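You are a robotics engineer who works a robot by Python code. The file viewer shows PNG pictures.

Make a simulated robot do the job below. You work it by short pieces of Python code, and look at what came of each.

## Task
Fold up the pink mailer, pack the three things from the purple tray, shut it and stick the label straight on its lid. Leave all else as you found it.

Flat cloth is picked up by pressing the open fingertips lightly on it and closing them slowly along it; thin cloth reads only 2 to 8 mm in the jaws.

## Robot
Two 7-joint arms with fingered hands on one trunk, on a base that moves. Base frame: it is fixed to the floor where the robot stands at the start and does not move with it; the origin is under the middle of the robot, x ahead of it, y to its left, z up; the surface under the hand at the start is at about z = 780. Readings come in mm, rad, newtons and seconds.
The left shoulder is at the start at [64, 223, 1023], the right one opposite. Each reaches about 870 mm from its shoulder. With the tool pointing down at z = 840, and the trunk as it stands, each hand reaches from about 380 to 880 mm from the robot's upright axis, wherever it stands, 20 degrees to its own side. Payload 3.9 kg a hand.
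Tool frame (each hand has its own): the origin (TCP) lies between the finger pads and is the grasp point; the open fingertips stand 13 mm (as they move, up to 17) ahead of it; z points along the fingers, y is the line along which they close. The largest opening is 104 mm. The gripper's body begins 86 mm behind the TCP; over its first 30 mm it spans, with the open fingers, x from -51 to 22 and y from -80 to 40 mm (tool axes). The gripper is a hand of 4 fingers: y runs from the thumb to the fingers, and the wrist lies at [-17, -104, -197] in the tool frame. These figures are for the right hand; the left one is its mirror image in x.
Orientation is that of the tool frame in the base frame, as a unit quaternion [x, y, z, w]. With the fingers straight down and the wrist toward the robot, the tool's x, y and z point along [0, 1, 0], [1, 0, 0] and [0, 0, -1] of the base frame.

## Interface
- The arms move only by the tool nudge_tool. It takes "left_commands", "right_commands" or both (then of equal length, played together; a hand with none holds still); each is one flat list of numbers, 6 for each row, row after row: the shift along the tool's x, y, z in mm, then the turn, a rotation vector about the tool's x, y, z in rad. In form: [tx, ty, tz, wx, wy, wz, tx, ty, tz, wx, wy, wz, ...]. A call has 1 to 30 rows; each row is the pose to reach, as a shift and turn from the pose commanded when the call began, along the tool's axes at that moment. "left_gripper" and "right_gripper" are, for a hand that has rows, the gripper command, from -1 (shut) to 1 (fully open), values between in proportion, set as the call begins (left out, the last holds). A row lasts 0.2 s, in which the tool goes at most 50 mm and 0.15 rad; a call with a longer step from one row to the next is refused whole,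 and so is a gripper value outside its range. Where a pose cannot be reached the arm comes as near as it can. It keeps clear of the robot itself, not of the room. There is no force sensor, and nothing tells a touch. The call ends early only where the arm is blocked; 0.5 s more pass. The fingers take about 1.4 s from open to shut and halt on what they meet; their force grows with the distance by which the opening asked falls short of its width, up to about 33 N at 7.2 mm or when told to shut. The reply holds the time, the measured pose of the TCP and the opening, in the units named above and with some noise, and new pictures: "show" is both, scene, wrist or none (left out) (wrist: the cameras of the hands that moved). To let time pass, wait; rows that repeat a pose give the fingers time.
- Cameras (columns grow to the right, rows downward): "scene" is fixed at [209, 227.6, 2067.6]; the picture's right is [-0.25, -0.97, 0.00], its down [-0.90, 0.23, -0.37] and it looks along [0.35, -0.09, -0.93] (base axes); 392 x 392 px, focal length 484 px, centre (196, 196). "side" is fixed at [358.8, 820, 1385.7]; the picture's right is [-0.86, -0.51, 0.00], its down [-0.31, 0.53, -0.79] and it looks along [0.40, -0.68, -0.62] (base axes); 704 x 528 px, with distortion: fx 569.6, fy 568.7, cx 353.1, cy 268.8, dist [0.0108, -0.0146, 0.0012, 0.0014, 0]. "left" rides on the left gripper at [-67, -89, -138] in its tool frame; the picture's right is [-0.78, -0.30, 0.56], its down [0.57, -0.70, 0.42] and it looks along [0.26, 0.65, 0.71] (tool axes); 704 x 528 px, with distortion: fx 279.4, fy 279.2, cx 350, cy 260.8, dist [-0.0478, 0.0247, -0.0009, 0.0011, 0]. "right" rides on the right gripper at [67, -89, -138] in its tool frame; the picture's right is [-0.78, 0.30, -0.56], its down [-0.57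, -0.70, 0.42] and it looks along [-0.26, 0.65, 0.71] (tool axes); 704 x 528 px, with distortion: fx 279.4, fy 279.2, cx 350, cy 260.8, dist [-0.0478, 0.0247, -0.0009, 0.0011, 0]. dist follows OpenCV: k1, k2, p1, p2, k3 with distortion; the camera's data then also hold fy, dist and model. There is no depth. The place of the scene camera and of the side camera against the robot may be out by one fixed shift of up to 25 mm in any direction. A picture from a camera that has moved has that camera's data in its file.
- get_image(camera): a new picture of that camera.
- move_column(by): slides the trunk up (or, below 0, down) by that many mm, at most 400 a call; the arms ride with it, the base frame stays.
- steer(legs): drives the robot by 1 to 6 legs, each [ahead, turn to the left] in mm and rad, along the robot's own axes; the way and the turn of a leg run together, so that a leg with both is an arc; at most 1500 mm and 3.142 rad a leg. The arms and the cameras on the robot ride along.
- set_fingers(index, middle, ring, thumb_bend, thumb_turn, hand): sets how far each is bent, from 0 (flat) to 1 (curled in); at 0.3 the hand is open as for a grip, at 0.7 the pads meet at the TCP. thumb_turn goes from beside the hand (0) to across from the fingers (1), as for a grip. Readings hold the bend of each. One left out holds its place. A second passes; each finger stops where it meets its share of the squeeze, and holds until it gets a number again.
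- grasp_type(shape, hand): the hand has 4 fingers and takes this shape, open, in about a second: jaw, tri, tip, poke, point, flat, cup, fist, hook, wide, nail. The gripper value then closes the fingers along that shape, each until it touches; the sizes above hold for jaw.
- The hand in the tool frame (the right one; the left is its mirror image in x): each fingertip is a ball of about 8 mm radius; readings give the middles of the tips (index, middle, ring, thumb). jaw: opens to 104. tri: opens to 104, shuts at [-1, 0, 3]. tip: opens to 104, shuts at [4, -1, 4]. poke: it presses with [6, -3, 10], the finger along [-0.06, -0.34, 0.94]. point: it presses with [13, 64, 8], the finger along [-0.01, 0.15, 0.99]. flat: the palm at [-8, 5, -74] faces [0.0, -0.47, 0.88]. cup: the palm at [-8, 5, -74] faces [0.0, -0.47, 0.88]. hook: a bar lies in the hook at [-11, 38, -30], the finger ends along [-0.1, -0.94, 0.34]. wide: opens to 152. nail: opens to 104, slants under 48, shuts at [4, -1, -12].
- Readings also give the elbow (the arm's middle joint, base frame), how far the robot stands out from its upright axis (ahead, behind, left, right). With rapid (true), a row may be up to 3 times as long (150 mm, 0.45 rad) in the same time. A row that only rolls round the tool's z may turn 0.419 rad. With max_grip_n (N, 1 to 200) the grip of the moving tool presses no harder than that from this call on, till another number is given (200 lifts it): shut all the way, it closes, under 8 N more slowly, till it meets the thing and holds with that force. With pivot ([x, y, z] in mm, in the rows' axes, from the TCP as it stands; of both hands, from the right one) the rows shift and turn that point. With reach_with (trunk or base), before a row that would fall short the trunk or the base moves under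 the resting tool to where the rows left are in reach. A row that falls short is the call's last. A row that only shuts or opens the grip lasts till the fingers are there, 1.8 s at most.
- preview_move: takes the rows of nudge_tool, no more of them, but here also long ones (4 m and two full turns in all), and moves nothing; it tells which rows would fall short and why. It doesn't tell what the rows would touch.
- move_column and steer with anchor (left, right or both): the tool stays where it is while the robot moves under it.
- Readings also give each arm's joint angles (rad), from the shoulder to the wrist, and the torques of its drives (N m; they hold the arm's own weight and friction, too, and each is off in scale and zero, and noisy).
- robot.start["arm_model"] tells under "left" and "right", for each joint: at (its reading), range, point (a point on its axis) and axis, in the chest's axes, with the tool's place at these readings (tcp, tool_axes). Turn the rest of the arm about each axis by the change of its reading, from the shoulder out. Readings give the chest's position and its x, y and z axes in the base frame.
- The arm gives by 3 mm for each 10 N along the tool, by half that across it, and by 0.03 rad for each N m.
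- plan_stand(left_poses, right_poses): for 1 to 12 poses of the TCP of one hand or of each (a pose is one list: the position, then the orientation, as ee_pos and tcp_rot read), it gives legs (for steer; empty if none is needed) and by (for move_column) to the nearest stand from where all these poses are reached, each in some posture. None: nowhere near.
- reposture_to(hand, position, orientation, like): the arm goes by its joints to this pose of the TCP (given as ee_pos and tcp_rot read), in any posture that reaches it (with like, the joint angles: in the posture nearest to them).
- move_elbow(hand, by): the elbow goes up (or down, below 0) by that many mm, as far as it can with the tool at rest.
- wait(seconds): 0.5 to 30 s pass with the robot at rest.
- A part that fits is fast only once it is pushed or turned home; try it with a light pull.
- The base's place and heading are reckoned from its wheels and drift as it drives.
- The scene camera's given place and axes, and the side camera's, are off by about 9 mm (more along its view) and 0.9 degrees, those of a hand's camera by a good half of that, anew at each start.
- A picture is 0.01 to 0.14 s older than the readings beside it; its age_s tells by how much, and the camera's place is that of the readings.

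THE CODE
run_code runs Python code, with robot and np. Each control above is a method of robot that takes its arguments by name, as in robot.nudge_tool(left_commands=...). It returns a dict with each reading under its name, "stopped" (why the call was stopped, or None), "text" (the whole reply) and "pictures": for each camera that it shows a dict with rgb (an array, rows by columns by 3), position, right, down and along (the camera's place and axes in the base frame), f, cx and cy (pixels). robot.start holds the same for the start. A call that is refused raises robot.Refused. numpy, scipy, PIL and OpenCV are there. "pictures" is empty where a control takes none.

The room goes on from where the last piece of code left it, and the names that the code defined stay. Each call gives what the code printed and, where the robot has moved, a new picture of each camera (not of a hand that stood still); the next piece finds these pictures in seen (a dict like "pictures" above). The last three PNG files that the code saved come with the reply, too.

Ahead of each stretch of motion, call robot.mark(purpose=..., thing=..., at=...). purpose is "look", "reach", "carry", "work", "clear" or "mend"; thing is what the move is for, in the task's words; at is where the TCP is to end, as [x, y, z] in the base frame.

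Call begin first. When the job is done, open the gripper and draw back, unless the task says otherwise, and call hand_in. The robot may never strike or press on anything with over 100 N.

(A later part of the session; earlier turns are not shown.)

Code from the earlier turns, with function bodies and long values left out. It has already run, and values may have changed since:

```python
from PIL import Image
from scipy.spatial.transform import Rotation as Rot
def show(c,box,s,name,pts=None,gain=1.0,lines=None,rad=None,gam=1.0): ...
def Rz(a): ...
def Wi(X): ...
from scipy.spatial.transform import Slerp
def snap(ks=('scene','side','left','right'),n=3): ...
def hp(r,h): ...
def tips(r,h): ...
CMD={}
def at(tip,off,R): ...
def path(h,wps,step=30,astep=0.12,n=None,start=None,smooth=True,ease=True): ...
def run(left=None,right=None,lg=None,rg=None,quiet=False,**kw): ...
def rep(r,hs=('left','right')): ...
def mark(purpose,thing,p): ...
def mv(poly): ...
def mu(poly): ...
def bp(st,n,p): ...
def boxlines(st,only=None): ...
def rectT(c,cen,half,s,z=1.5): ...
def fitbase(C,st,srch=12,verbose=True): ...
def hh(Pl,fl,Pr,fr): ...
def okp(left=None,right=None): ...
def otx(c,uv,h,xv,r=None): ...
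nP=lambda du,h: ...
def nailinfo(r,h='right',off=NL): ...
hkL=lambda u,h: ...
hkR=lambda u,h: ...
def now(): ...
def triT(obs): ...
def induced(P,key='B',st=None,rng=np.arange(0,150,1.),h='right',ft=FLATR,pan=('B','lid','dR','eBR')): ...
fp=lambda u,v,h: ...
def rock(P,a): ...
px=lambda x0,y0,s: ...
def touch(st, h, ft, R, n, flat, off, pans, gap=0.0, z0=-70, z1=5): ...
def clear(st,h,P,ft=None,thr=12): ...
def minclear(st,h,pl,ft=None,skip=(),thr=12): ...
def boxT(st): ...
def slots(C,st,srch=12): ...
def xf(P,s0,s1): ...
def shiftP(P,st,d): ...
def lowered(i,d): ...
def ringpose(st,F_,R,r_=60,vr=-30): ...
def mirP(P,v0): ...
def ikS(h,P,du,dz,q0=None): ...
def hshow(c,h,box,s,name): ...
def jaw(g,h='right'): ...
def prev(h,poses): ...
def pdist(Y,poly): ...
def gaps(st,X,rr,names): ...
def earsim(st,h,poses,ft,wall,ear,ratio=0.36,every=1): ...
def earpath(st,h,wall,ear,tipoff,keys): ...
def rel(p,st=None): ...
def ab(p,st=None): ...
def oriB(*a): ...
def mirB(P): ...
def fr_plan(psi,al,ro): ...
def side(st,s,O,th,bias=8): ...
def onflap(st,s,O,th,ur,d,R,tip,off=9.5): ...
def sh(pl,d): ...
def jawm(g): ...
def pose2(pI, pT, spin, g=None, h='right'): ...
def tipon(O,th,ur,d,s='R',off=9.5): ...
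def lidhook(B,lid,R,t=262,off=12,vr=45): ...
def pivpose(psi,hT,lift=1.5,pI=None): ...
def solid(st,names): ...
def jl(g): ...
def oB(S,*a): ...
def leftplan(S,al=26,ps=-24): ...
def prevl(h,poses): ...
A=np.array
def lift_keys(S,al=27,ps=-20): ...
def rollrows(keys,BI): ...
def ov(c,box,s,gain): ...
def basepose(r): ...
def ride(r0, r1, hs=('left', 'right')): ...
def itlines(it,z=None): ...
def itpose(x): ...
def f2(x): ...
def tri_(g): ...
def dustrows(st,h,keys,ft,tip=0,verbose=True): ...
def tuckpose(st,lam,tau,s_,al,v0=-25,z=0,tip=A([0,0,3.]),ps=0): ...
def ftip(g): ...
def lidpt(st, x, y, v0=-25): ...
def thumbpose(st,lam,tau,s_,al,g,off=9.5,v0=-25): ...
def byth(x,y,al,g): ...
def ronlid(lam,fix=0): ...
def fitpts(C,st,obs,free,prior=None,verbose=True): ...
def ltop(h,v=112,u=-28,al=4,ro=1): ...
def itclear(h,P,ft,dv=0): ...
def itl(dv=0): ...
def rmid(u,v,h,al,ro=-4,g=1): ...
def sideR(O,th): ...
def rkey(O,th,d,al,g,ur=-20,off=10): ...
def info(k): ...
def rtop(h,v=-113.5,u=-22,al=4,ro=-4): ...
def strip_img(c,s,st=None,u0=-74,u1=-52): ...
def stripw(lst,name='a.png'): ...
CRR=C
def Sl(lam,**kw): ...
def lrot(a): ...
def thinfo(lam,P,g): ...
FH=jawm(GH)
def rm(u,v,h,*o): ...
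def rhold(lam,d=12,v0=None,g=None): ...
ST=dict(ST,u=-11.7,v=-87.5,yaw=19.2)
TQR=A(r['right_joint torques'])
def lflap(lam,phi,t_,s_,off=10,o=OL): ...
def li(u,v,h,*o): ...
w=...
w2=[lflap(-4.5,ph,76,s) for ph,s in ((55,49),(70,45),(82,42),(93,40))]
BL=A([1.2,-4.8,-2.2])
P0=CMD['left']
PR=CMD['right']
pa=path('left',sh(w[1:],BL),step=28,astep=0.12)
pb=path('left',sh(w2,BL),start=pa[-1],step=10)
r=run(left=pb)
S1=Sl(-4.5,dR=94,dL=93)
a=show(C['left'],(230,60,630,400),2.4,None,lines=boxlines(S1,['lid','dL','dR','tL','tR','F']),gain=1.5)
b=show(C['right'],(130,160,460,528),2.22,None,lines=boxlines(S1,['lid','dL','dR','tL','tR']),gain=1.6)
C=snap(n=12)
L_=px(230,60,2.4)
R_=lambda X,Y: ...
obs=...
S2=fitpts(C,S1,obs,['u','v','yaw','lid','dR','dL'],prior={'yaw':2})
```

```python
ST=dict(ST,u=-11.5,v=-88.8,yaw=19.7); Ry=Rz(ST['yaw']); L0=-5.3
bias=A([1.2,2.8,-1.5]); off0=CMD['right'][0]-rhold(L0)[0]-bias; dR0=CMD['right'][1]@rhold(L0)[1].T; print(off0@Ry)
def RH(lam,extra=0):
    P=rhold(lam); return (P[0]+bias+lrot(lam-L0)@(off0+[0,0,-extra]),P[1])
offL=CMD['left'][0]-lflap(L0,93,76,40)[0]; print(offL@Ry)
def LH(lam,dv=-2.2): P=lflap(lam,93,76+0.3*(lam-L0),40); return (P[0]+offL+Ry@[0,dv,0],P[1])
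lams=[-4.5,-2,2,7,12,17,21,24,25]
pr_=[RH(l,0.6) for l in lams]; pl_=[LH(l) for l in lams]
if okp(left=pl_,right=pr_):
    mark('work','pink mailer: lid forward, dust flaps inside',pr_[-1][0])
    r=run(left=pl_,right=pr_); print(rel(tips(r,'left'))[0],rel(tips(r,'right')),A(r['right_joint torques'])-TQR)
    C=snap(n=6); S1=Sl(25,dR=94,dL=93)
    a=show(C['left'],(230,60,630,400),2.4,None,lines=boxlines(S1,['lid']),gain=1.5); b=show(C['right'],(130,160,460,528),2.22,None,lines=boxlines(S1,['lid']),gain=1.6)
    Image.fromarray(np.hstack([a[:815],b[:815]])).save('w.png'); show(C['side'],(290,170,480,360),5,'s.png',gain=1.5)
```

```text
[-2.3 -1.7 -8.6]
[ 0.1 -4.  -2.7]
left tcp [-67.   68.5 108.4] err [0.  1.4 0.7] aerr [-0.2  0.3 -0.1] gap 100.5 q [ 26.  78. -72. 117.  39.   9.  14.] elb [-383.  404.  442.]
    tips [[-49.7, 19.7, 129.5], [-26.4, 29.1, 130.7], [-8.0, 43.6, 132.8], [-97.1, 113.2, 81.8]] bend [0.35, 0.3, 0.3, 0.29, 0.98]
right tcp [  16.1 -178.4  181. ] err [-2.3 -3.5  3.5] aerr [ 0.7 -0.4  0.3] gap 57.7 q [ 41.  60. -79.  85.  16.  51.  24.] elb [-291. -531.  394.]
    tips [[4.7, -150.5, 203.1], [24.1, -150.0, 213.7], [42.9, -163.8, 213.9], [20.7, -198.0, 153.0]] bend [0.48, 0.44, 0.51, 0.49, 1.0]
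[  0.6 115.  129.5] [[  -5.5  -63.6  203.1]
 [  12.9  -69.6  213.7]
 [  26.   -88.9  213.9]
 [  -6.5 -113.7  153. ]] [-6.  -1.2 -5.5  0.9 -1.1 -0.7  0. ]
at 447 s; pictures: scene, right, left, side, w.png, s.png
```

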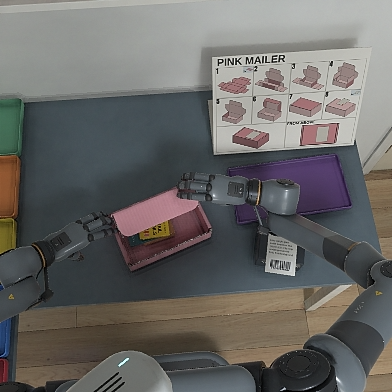

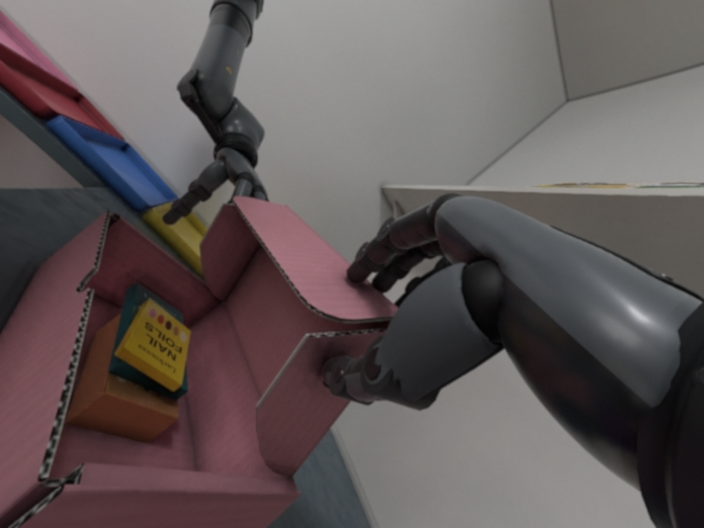

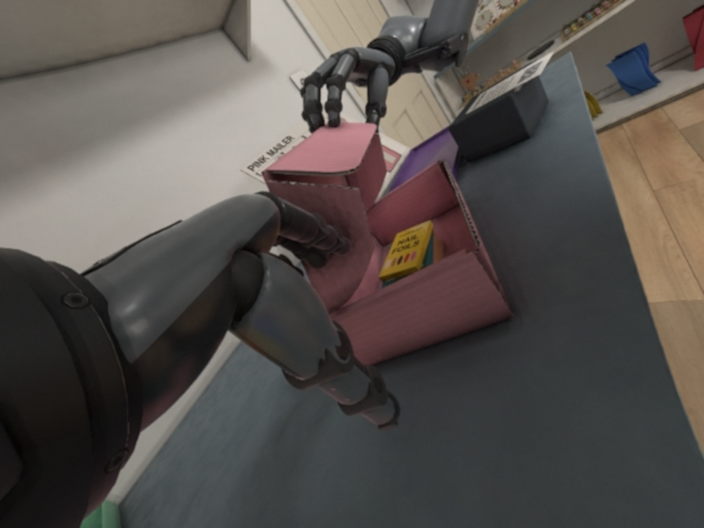

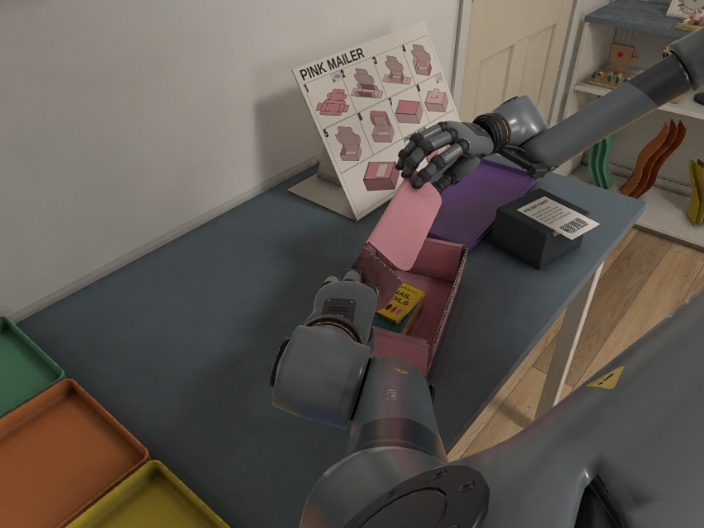

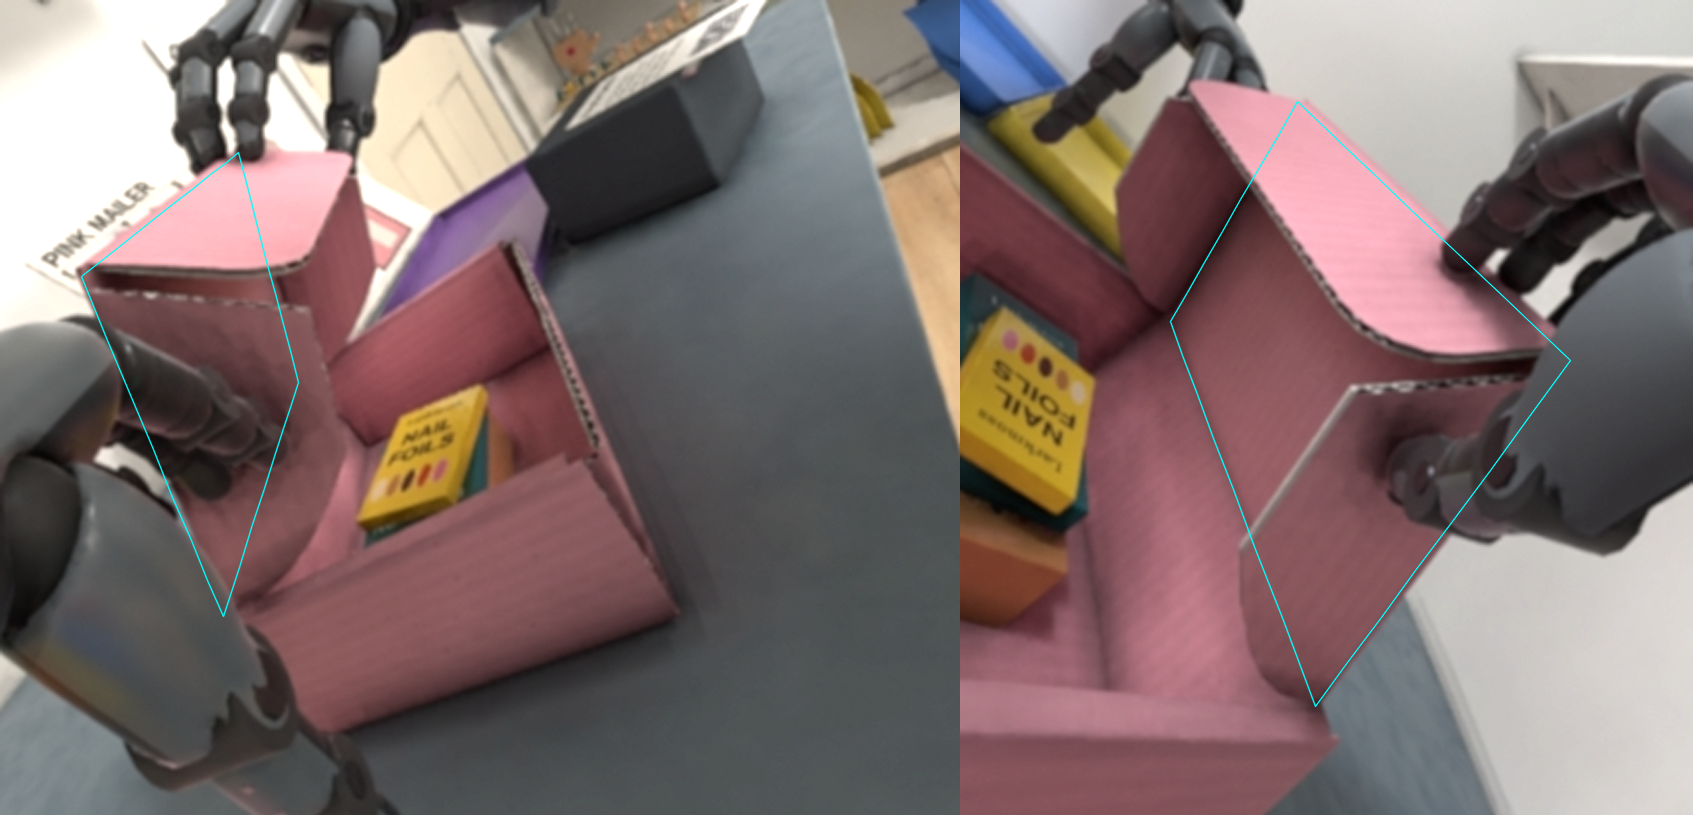

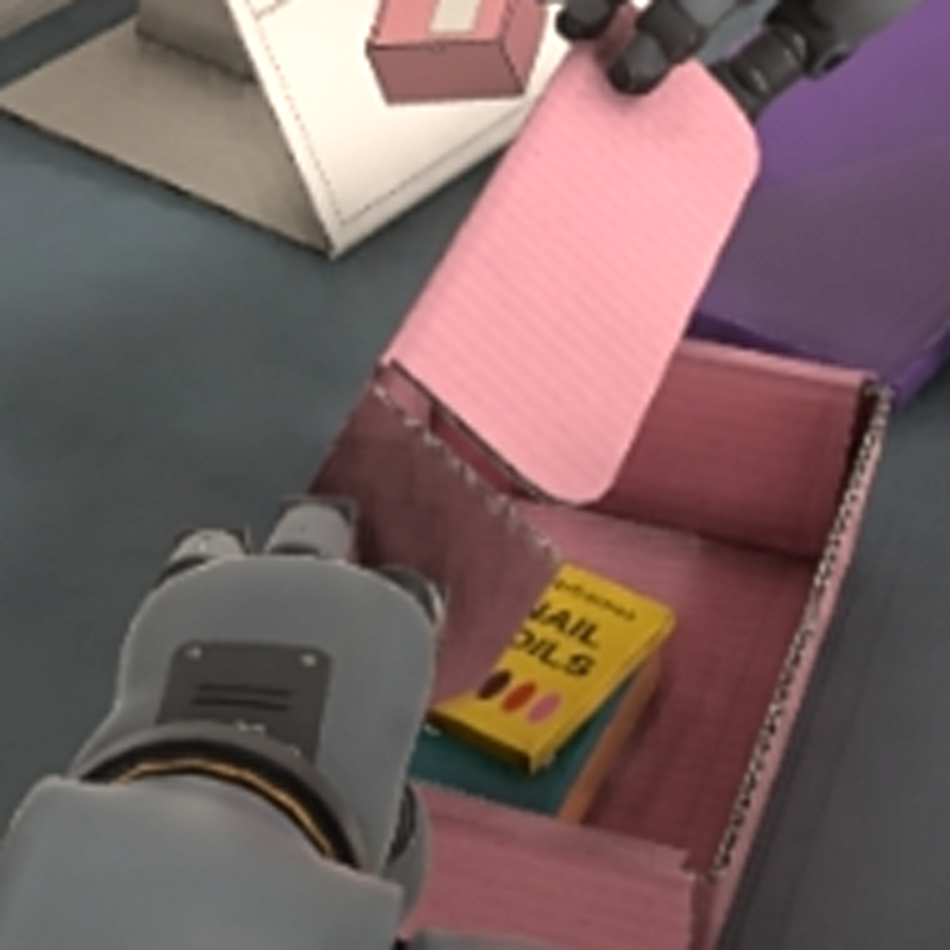

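```python
C=snap(n=12); L_=px(230,60,2.4); R_=lambda X,Y:A([130+(X-960)/2.22,160+Y/2.22])
obs=[('left','dL',(263,171.5),L_(308,310)),('left','dL',(210,171.5),L_(348,430)),('left','lid',(292,107),L_(82,270)),('left','dR',(263,-171.5),L_(357,177)),('left','oL',(-76,118,-1.5),L_(680,612)),('left','oL',(-76,192,-1.5),L_(587,462)),('left','F',(-147,-115),L_(518,243)),
('right','dL',(263,171.5),R_(1170,97)),('right','dL',(210,171.5),R_(1117,187)),('right','dR',(263,-171.5),R_(1352,390)),('right','dR',(210,-171.5),R_(1240,548)),('right','lid',(292,107,-1.5),R_(1305,98)),('right','oR',(76,-192,-1.5),R_(1337,740)),('right','F',(-147,-115),A([44,478.])),('right','F',(-147,115),A([108,212.]))]
S2=fitpts(C,S1,obs,['u','v','yaw','lid','dR','dL','F'],prior={'yaw':2,'F':3})
print(rel(tips(r,'left'),S2)[0],rel(tips(r,'right'),S2)[[1,3]],rel(bp(S2,'lid',(292,-70)),S2))
a=show(C['right'],(210,400,330,510),8,None,gain=2.0); b=show(C['left'],(305,225,405,335),8,None,gain=1.7)
Image.fromarray(np.hstack([a,b])).save('w.png'); show(C['scene'],(100,170,220,280),8,'c.png',gain=1.4)
```

```text
{'u': -14.6, 'v': -88.8, 'yaw': 20.1, 'lid': 22.9, 'dR': 96.3, 'dL': 99.4, 'F': 88.0} res [3.  8.3 5.9 1.9 4.8 1.7 5.1 1.2 4.2 1.  4.4 2.1 2.9 2.2 0.7]
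[  4.3 114.  129.5] [[  15.3  -70.7  213.7]
 [  -4.4 -114.7  153. ]] [ 19.3 -70.  207. ]
at 447 s; pictures: w.png, c.png
```

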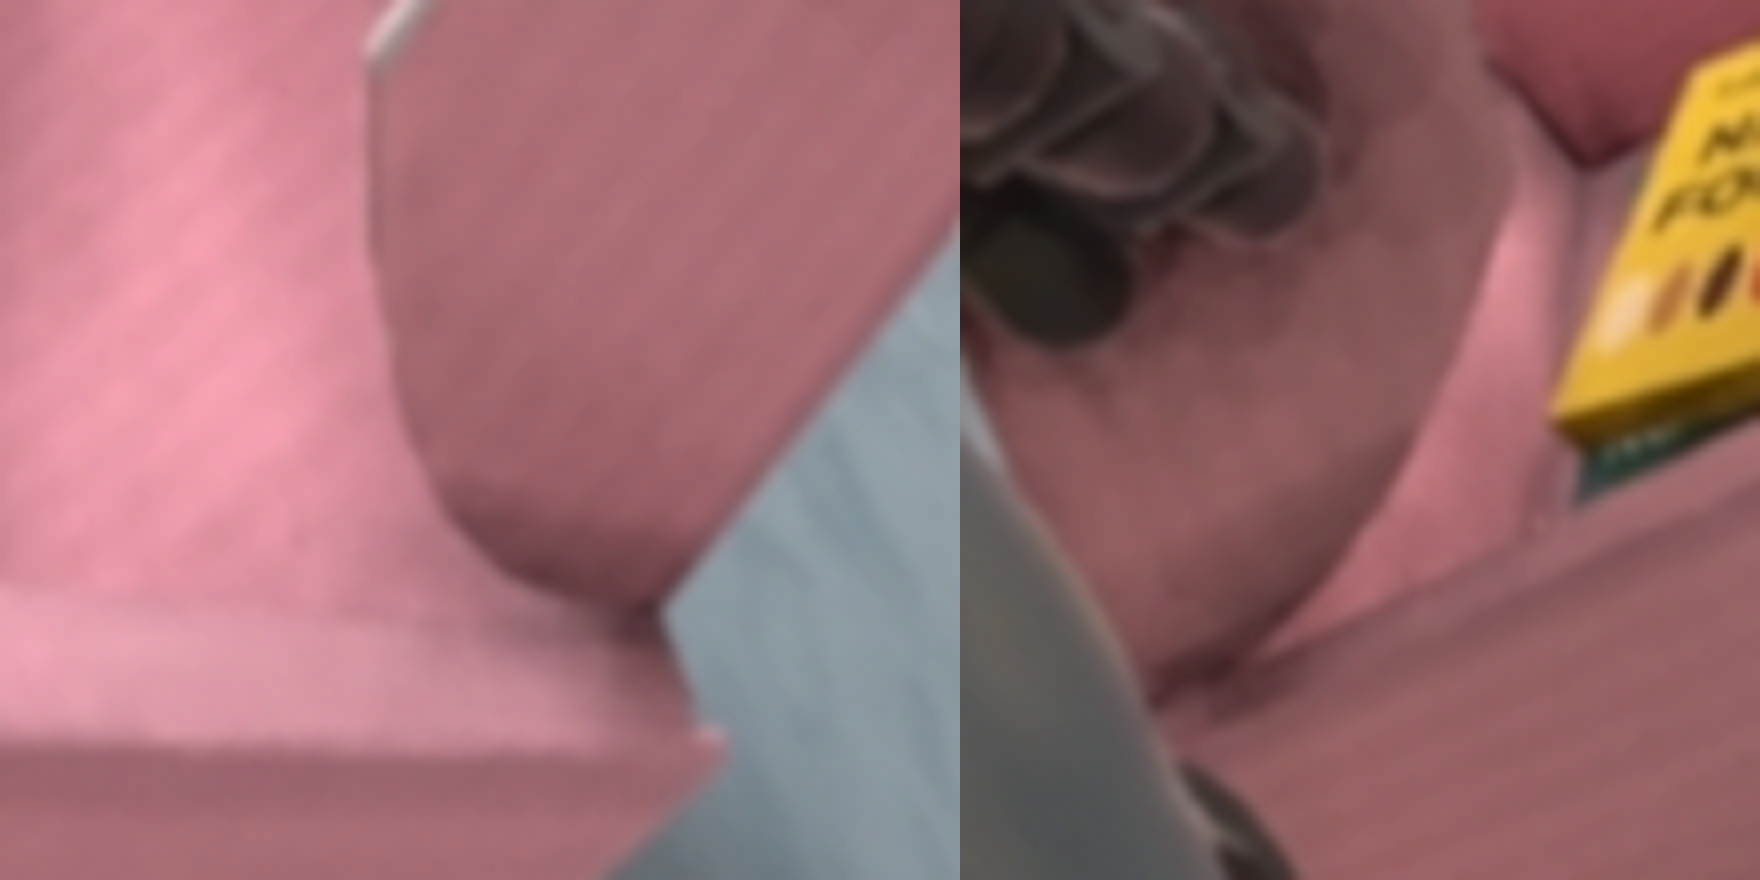

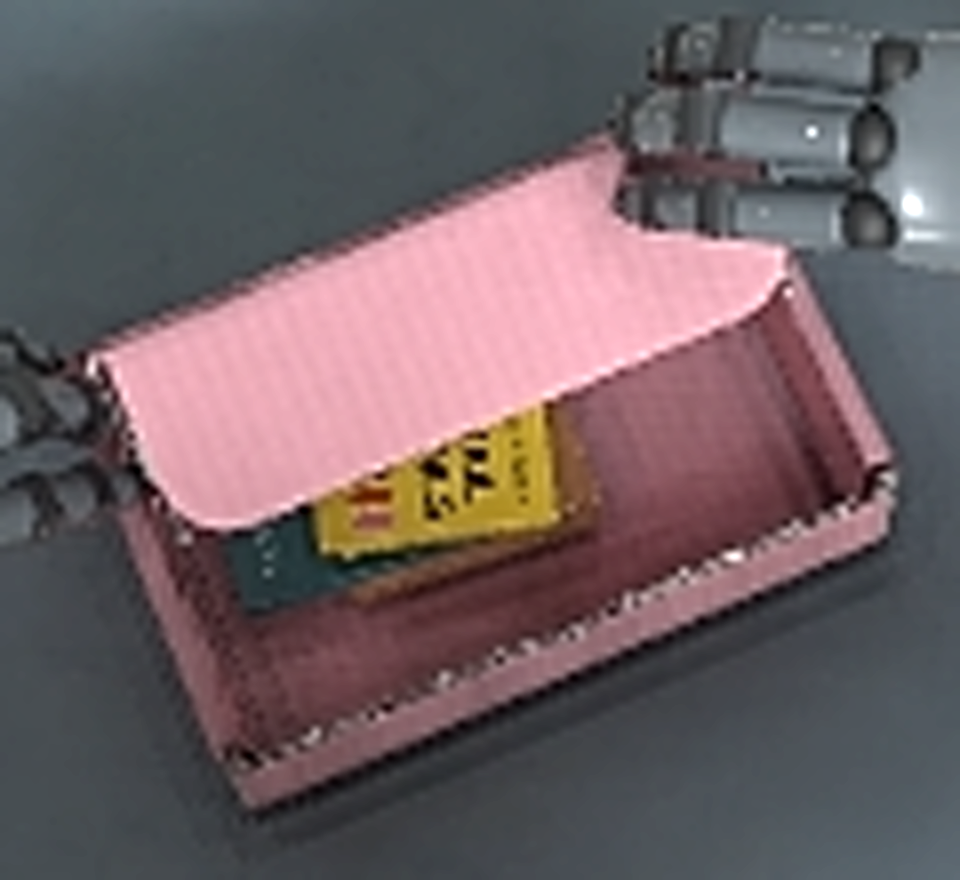

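```python
lams=[27,31,36,41,45,47]
pr_=[RH(l,0.8) for l in lams]; pl_=[LH(l-2,-0.8) for l in lams]
print(minclear(Sl(45,dL=93,dR=93),'right',pr_[-1:],FH,thr=70))
if okp(left=pl_,right=pr_):
    mark('work','pink mailer: lid forward, dust flaps inside',pr_[-1][0])
    r=run(left=pl_,right=pr_); print(rel(tips(r,'left'))[0],rel(tips(r,'right')),A(r['right_joint torques'])-TQR)
    C=snap(n=6); S1=Sl(45,dR=92,dL=93)
    a=show(C['left'],(230,60,630,400),2.4,None,lines=boxlines(S1,['lid','F']),gain=1.5); b=show(C['right'],(30,160,460,528),2.22,None,lines=boxlines(S1,['lid','F']),gain=1.6)
    Image.fromarray(np.hstack([a[:815],b[:815]])).save('w.png'); show(C['side'],(310,170,500,360),5,'s.png',gain=1.5)
```

```text
{'F': (47.1, 't10', 0), 'eFR': (37.2, 't10', 0), 'oR': (35.7, 't10', 0), 'tR': (34.2, 't10', 0), 'iR': (35.7, 't10', 0), 'lid': (-8.0, 'm11', 0), 'tuck': (-7.2, 'm11', 0), 'dR': (0.5, 't10', 0), 'printer': (50.5, 'cam', 0), 'printer2': (65.0, 'wrist', 0), 'label': (49.5, 'cam', 0)}
left tcp [-86.8  65.8  85.4] err [-0.1  4.3  1.9] aerr [-0.1  0.3  0.1] gap 101.8 q [ 19.  76. -69. 116.  39.   8.  10.] elb [-399.  399.  416.]
    tips [[-68.5, 17.5, 106.9], [-46.7, 26.2, 107.6], [-27.8, 40.9, 109.8], [-117.7, 110.8, 58.0]] bend [0.33, 0.3, 0.3, 0.29, 0.98]
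right tcp [ -21.2 -192.4  146.8] err [-0.6 -3.4  0.1] aerr [ 0.4 -0.4  0.2] gap 56.7 q [ 35.  62. -79.  87.  15.  52.  20.] elb [-315. -542.  389.]
    tips [[-32.3, -164.2, 168.8], [-13.0, -165.7, 179.0], [5.9, -177.5, 179.3], [-16.9, -212.2, 119.0]] bend [0.48, 0.45, 0.51, 0.5, 1.0]
[-17.8 119.3 106.9] [[ -45.1  -64.   168.8]
 [ -27.4  -71.9  179. ]
 [ -13.5  -89.3  179.3]
 [ -46.7 -114.4  119. ]] [-5.9  0.4 -3.2  1.4 -0.7 -0.4  0.1]
at 449 s; pictures: scene, right, left, side, w.png, s.png
```

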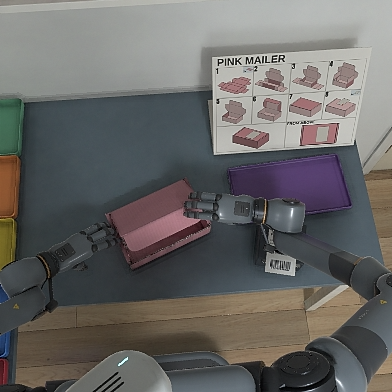

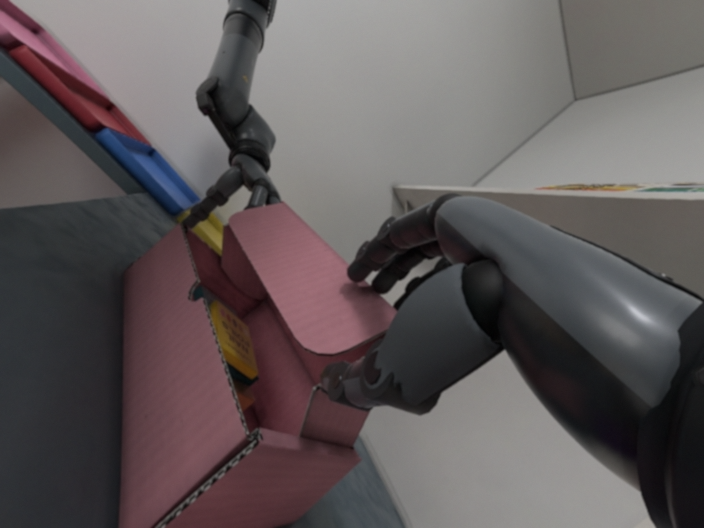

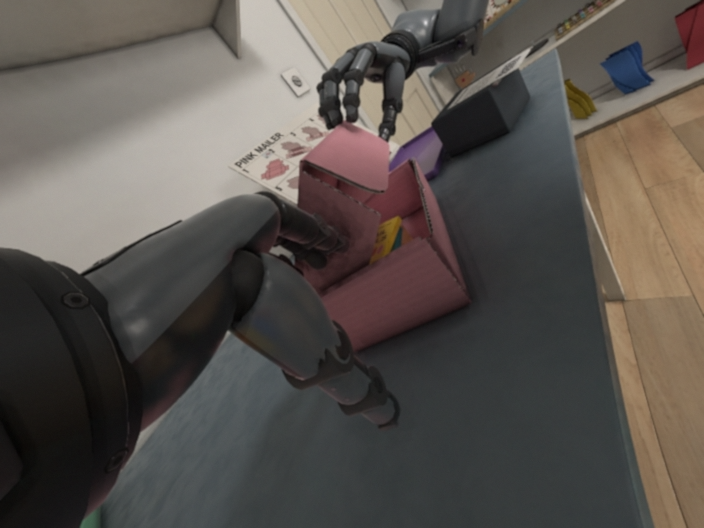

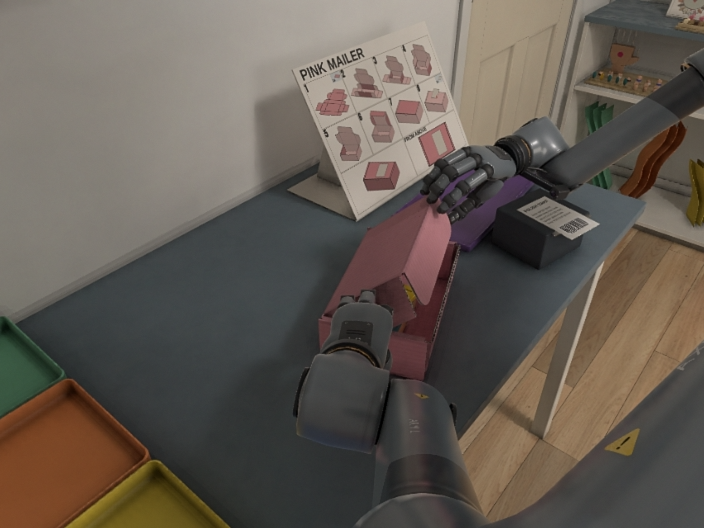

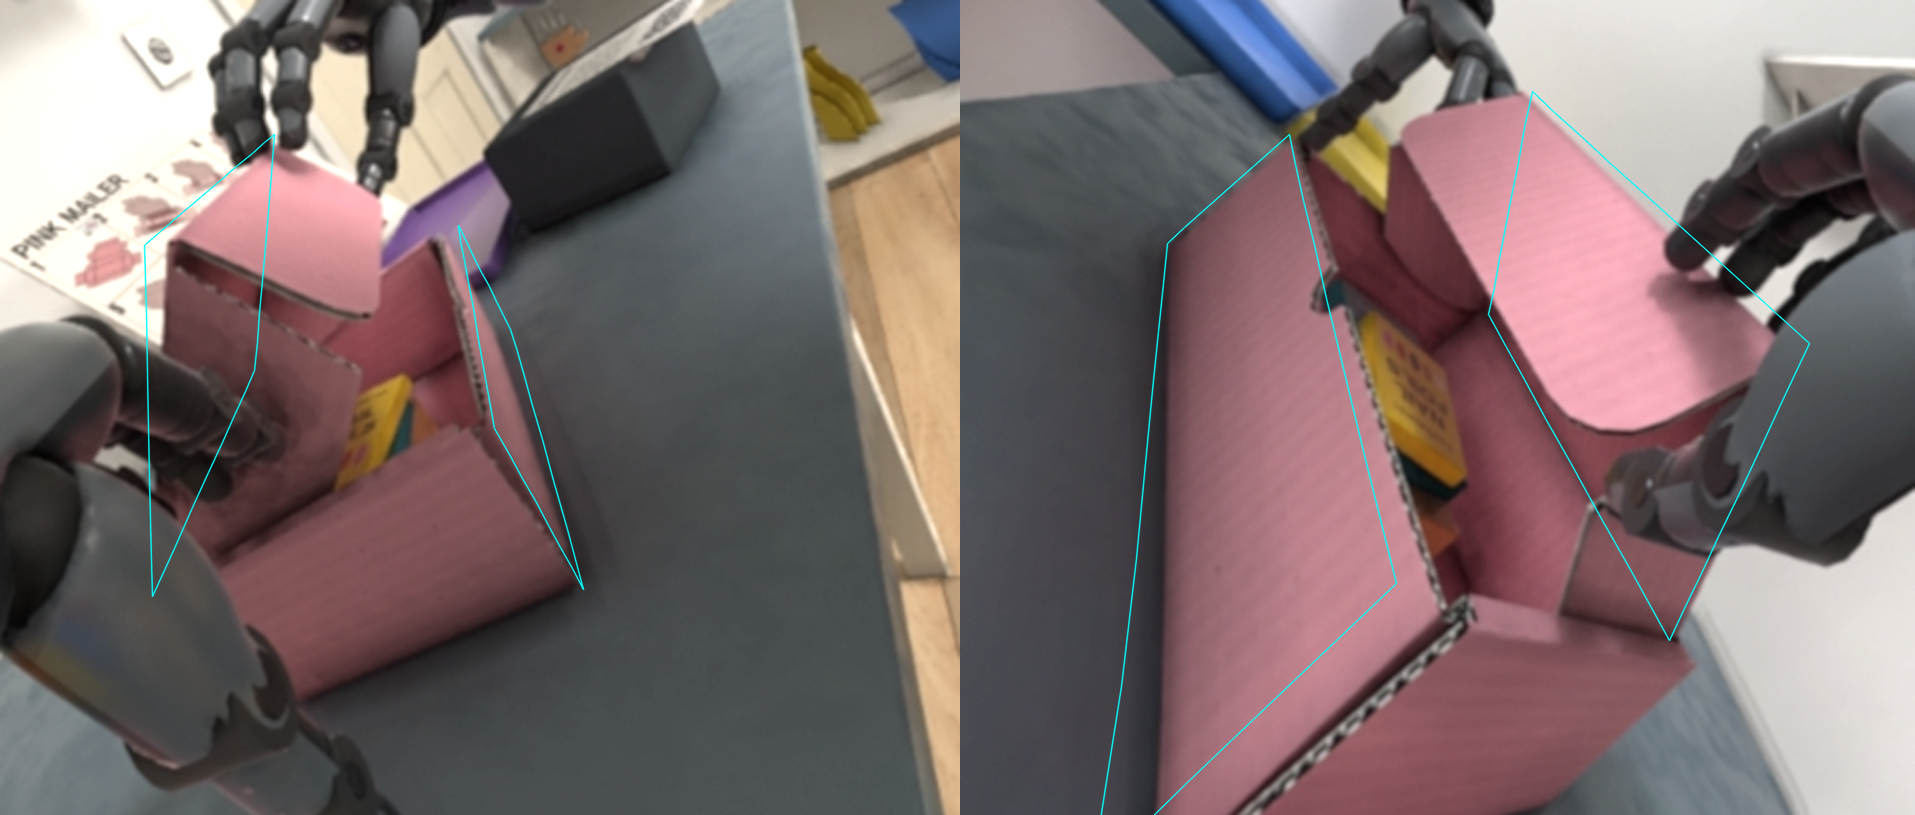

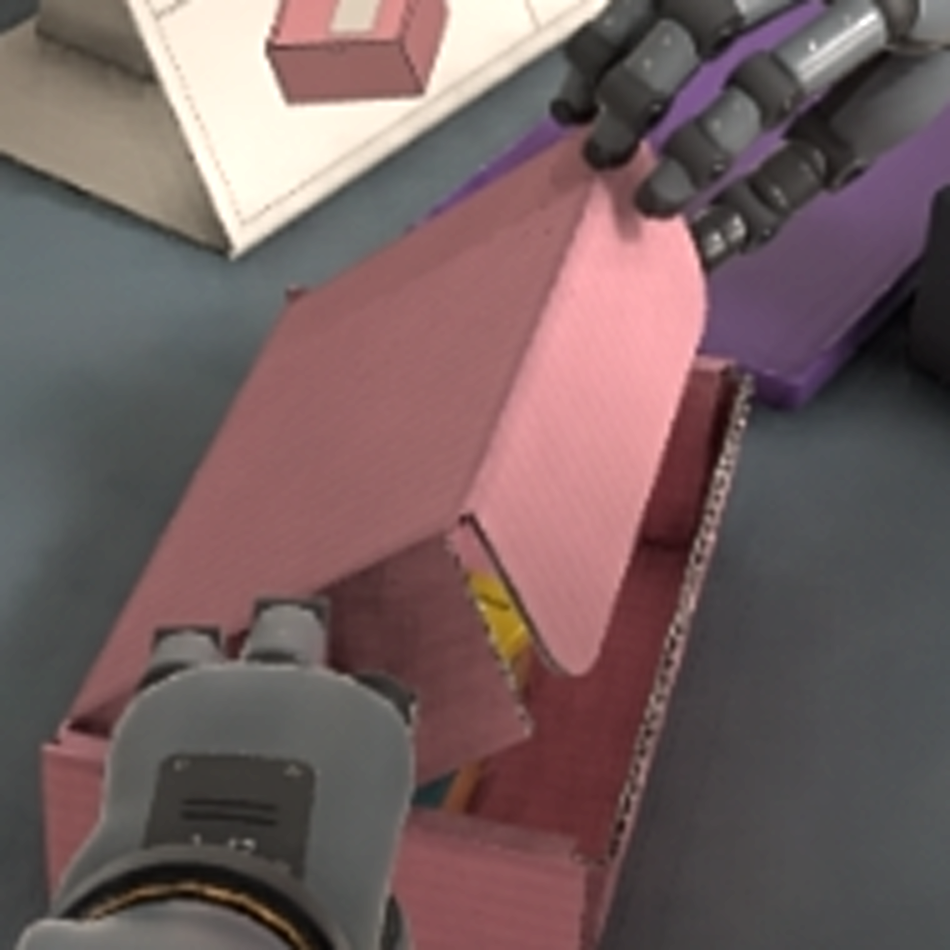

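```python
L_=px(230,60,2.4); R_=lambda X,Y:A([30+(X-960)/2.22,160+Y/2.22]); S_=px(310,170,5)
obs=[('side','lid',(292,107,-1.5),S_(462,518)),('side','oL',(76,192,-1.5),S_(45,745)),('side','oL',(-76,192,-1.5),S_(587,868)),('side','F',(-147,-115),S_(748,378)),('side','oR',(76,-192),S_(290,292)),('side','dL',(263,171.5),S_(530,728)),('side','tuck',(356,92),S_(575,673)),
('left','lid',(292,107,-1.5),L_(170,243)),('left','dL',(263,171.5),L_(360,370)),('left','oL',(-76,118,-1.5),L_(577,580)),('left','oL',(-76,192,-1.5),L_(472,432)),('left','F',(-147,-115),L_(437,238)),
('right','lid',(292,107,-1.5),R_(1527,95)),('right','F',(-147,-115),R_(1445,610)),('right','F',(-147,115),R_(1303,145)),('right','F',(-74,115,-1.5),R_(1170,247)),('right','oR',(76,-192,-1.5),R_(1695,662)),('right','dR',(263,-171.5),R_(1592,507))]
S2=fitpts(C,S1,obs,['u','v','yaw','lid','dR','dL','F','B','tuck'],prior={'F':3,'B':2})
print(rel(tips(r,'left'),S2)[0],rel(tips(r,'right'),S2),rel(bp(S2,'lid',(292,-70)),S2))
for lam in (55,60,65,70,75,80,85,90): print(lam,rel(bp(dict(S2,lid=lam+90-S2['B']),'tuck',(359,0,-1.5)),S2),rel(bp(dict(S2,lid=lam+90-S2['B']),'lid',(292,0)),S2))
print(rel(bp(S2,'F',(-147,0,1.5)),S2))
```

```text
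{'u': -5.4, 'v': -87.1, 'yaw': 22.0, 'lid': 45.6, 'dR': 88.8, 'dL': 92.8, 'F': 87.0, 'B': 91.7, 'tuck': 104.9} res [2.1 0.8 1.  1.5 1.1 1.1 0.3 3.2 2.5 5.6 2.  0.2 2.1 0.2 2.3 1.2 2.1 0.4]
[-19.4 120.6 106.9] [[ -53.9  -61.5  168.8]
 [ -36.5  -70.1  179. ]
 [ -23.3  -88.   179.3]
 [ -57.5 -111.7  119. ]] [-34.6 -70.  171.4]
55 [-71.4  -0.   93.7] [-46.9   0.  156.1]
60 [-72.7   0.   81.2] [-53.7   0.  145.5]
65 [-72.8  -0.   68.6] [-59.6  -0.  134.2]
70 [-71.9  -0.   56. ] [-64.4  -0.  122.6]
75 [-69.9   0.   43.5] [-68.2   0.  110.5]
80 [-66.8   0.   31.3] [-71.    0.   98.1]
85 [-62.6  -0.   19.3] [-72.6   0.   85.6]
90 [-57.4  -0.    7.8] [-73.2  -0.   73. ]
[-76.3  -0.   73. ]
at 449 s; pictures: none, as the robot has not moved
```

```python
ST=dict(S2); Ry=Rz(ST['yaw'])
def Sl(lam,**kw): return dict(ST,lid=lam+90-ST['B'],**kw)
FR=A(r['right_fingertips']); LN=S2['lid']+S2['B']-90
Pm=hp(r,'right'); o0=Ry.T@(Pm[0]+Pm[1]@FR[1]-bp(Sl(LN),'lid',(292,-70))); print(LN,o0)
sl=Slerp([0,0.6,1],Rot.from_matrix([CMD['right'][1],oriB(50,20,0),oriB(30,14,2)]))
bias=A([0.8,3.2,-1.0])
def RD_(lam,s,dz=0):
    o=o0+(A([2.5,5,9.3])-o0)*s; return at(bp(Sl(lam),'lid',(292,-70))+Ry@o+bias+[0,0,dz],FR[1],sl(s).as_matrix())
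ls=[47.7,49,51,53.5,56,58,59.3,59.8]; ss=[.05,.13,.22,.32,.42,.51,.57,.6]
pr_=[RD_(l,s) for l,s in zip(ls,ss)]
for l,P in zip(ls,pr_): print(l,rel(P[0]-bias+P[1]@FR[3]),{k:v[:2] for k,v in clear(Sl(l),'right',(P[0]-bias,P[1]),FR,15).items()})
print(CMD['right'][0]-RD_(LN,0)[0])
P0=CMD['left']; pl_=path('left',[(P0[0]+Ry@[0,35,18],P0[1])],n=5)
if okp(left=pl_,right=pr_):
    mark('work','pink mailer: lid down, tuck behind the front wall',pr_[-1][0])
    r=run(left=pl_,right=pr_); print(rel(tips(r,'right')))
    C=snap(n=8); S1=Sl(60)
    a=show(C['left'],(300,110,500,330),3.7,None,gain=1.5); b=show(C['right'],(130,160,430,460),2.72,None,gain=1.6)
    Image.fromarray(np.hstack([a[:812],b[:812]])).save('w.png'); show(C['side'],(310,190,500,380),5,'s.png',gain=1.5)
```

```text
47.25105007045735 [-1.9 -0.1  7.6]
47.7 [ -62.  -112.6  120.6] {'lid': (-0.9, 'm11'), 'tuck': (-1.0, 'm11'), 'dR': (3.5, 't10')}
49 [ -68.9 -113.6  121.8] {'lid': (-0.9, 'm11'), 'tuck': (-0.8, 'm11'), 'dR': (10.6, 't10')}
51 [ -77.1 -114.4  122.6] {'lid': (-0.9, 'm11'), 'tuck': (-0.6, 'm11'), 'dR': (14.1, 'r11')}
53.5 [ -86.2 -114.9  123.3] {'lid': (-0.9, 'm11'), 'tuck': (-0.4, 'm11'), 'dR': (14.0, 'r11')}
56 [ -94.5 -114.9  124.3] {'lid': (-0.9, 'm11'), 'tuck': (-0.1, 'm11'), 'dR': (14.0, 'r11')}
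58 [-101.  -114.6  126. ] {'lid': (-0.8, 'm11'), 'tuck': (0.2, 'm11'), 'dR': (14.0, 'r11')}
59.3 [-104.9 -114.2  127.4] {'lid': (-0.7, 'm11'), 'tuck': (0.4, 'm11'), 'dR': (14.0, 'r11')}
59.8 [-106.6 -113.9  128.4] {'lid': (-0.7, 'm11'), 'tuck': (0.5, 'm11'), 'dR': (14.1, 'r11')}
[0.1 0.4 0.6]
left tcp [-100.4   98.5  102.6] err [-0.6  4.5  1.1] aerr [-0.1  0.3  0.1] gap 102.0 q [ 21.  84. -73. 120.  42.  14.  10.] elb [-402.  414.  461.]
    tips [[-82.0, 50.3, 124.1], [-60.3, 58.9, 124.8], [-41.4, 73.7, 127.0], [-129.8, 143.3, 75.9]] bend [0.33, 0.3, 0.3, 0.29, 0.98]
right tcp [ -51.2 -203.3  141.6] err [ 0.2 -3.6 -0.8] aerr [ 0.  -0.1  0.3] gap 56.3 q [ 56.  76. -98. 109.   5.  17.  54.] elb [-300. -563.  484.]
    tips [[-50.0, -167.0, 150.1], [-30.4, -174.1, 151.0], [-9.2, -180.8, 154.6], [-60.9, -235.6, 126.0]] bend [0.48, 0.49, 0.48, 0.48, 1.0]
[[ -71.3  -57.4  150.1]
 [ -55.8  -71.4  151. ]
 [ -38.6  -85.5  154.6]
 [-107.  -117.   126. ]]
at 452 s; pictures: scene, right, left, side, w.png, s.png
```

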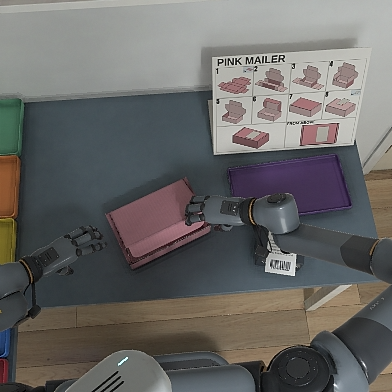

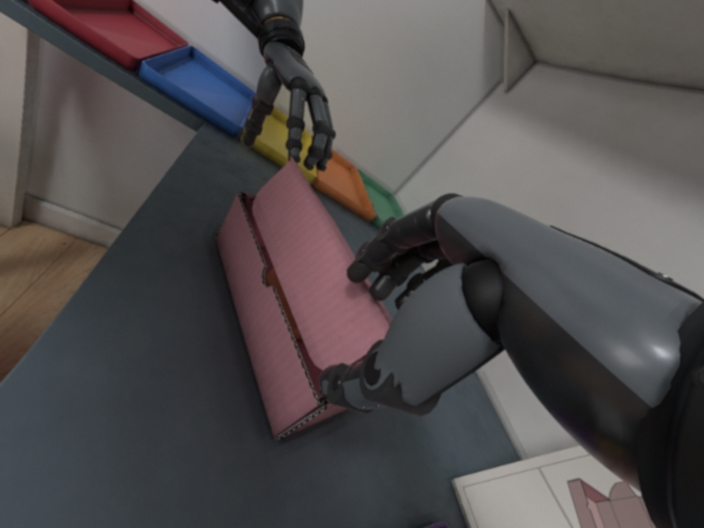

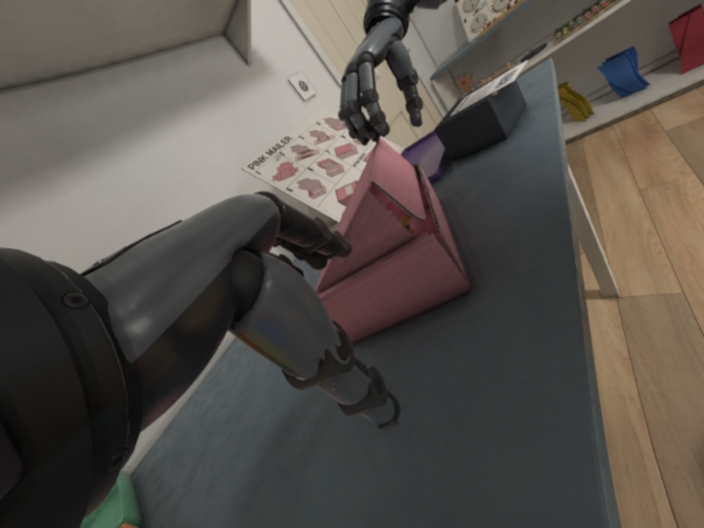

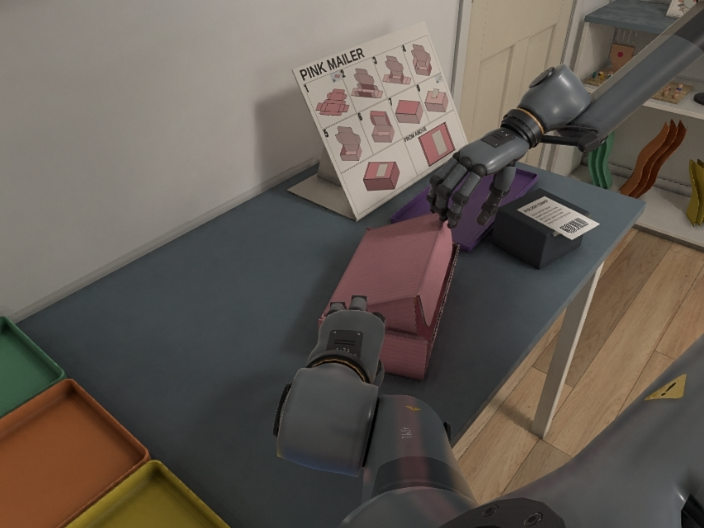

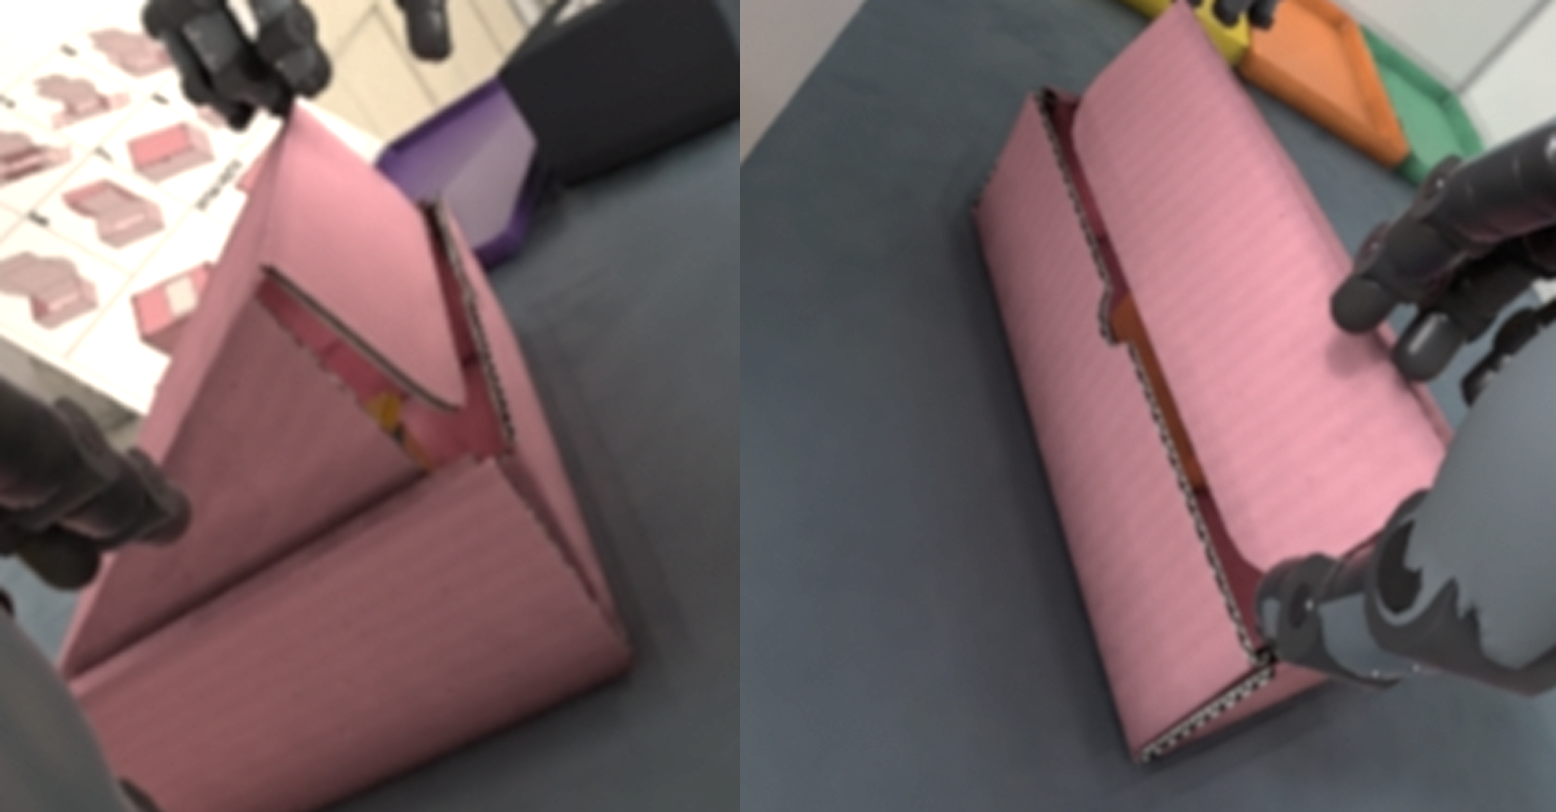

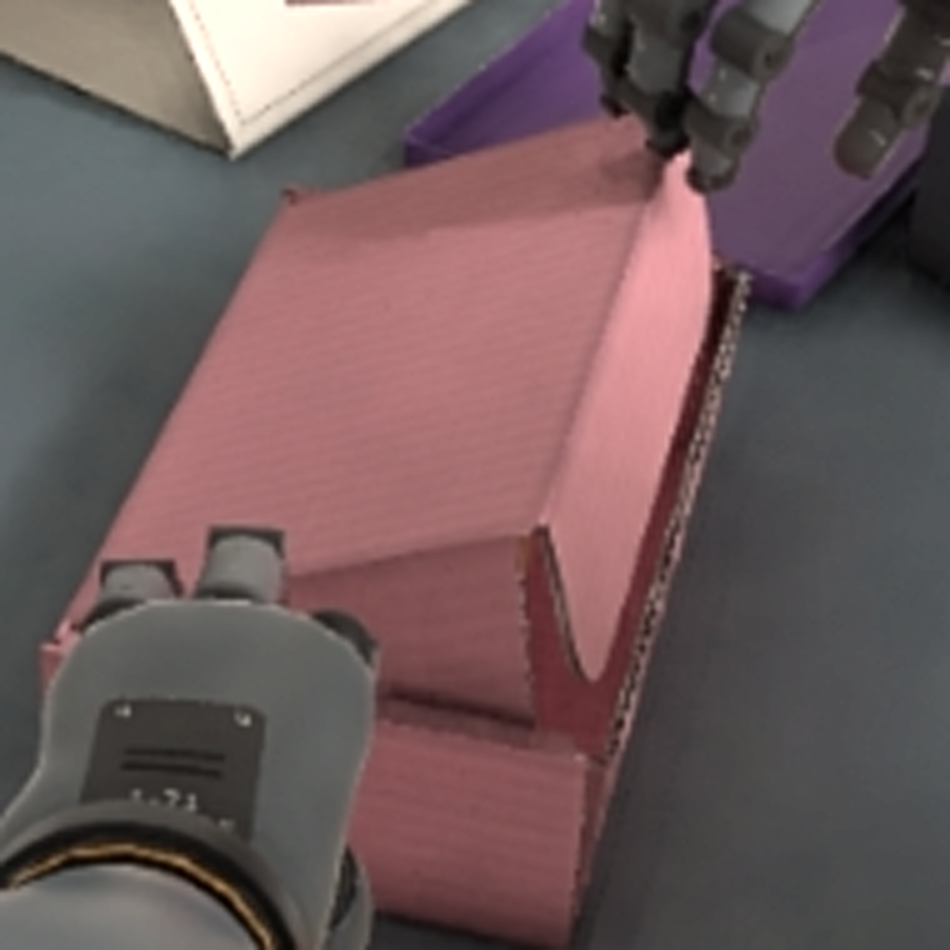

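```python
bias=A([0.8,3.2,-1.5])
ls=[62,65,69,74,79,84,88,90,91]; ss=[.64,.7,.77,.84,.9,.95,.98,1,1]
pr_=[RD_(l,s) for l,s in zip(ls,ss)]
print({k:v[:2] for k,v in clear(Sl(91),'right',(pr_[-1][0]-bias,pr_[-1][1]),FR,40).items()}); TQR=A(r['right_joint torques'])
if okp(right=pr_):
    mark('work','pink mailer: shut the lid',pr_[-1][0])
    r=run(right=pr_); print(rel(tips(r,'right')),A(r['right_joint torques'])-TQR)
    C=snap(n=8); CS=C
    a=show(C['left'],(300,110,500,330),3.7,None,gain=1.5); b=show(C['right'],(130,130,460,460),2.47,None,gain=1.6)
    Image.fromarray(np.hstack([a[:812],b[:812]])).save('w.png'); show(C['side'],(310,190,500,390),5,'s.png',gain=1.5)
```

```text
{'F': (0.2, 'i11'), 'eFR': (19.4, 'r11'), 'oR': (21.8, 'r11'), 'tR': (16.1, 'r11'), 'iR': (15.0, 'r11'), 'lid': (-0.5, 'r11'), 'tuck': (1.0, 'm11'), 'dR': (12.5, 'r11')}
right tcp [ -78.4 -196.3   76.3] err [ 1.4 -1.1  4.6] aerr [ 0.5 -0.6  0.4] gap 57.5 q [ 27.  69. -76. 114.   3.  -9.  53.] elb [-352. -562.  400.]
    tips [[-62.8, -162.0, 82.0], [-47.0, -175.1, 82.9], [-30.4, -188.8, 85.0], [-99.7, -224.1, 63.9]] bend [0.48, 0.48, 0.48, 0.48, 1.0]
[[ -81.3  -47.9   82. ]
 [ -71.5  -66.    82.9]
 [ -61.2  -85.    85. ]
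 [-138.7  -91.8   63.9]] [-5.4 -0.  -3.4  0.6 -0.3 -0.5 -0.2]
at 454 s; pictures: scene, right, side, w.png, s.png
```

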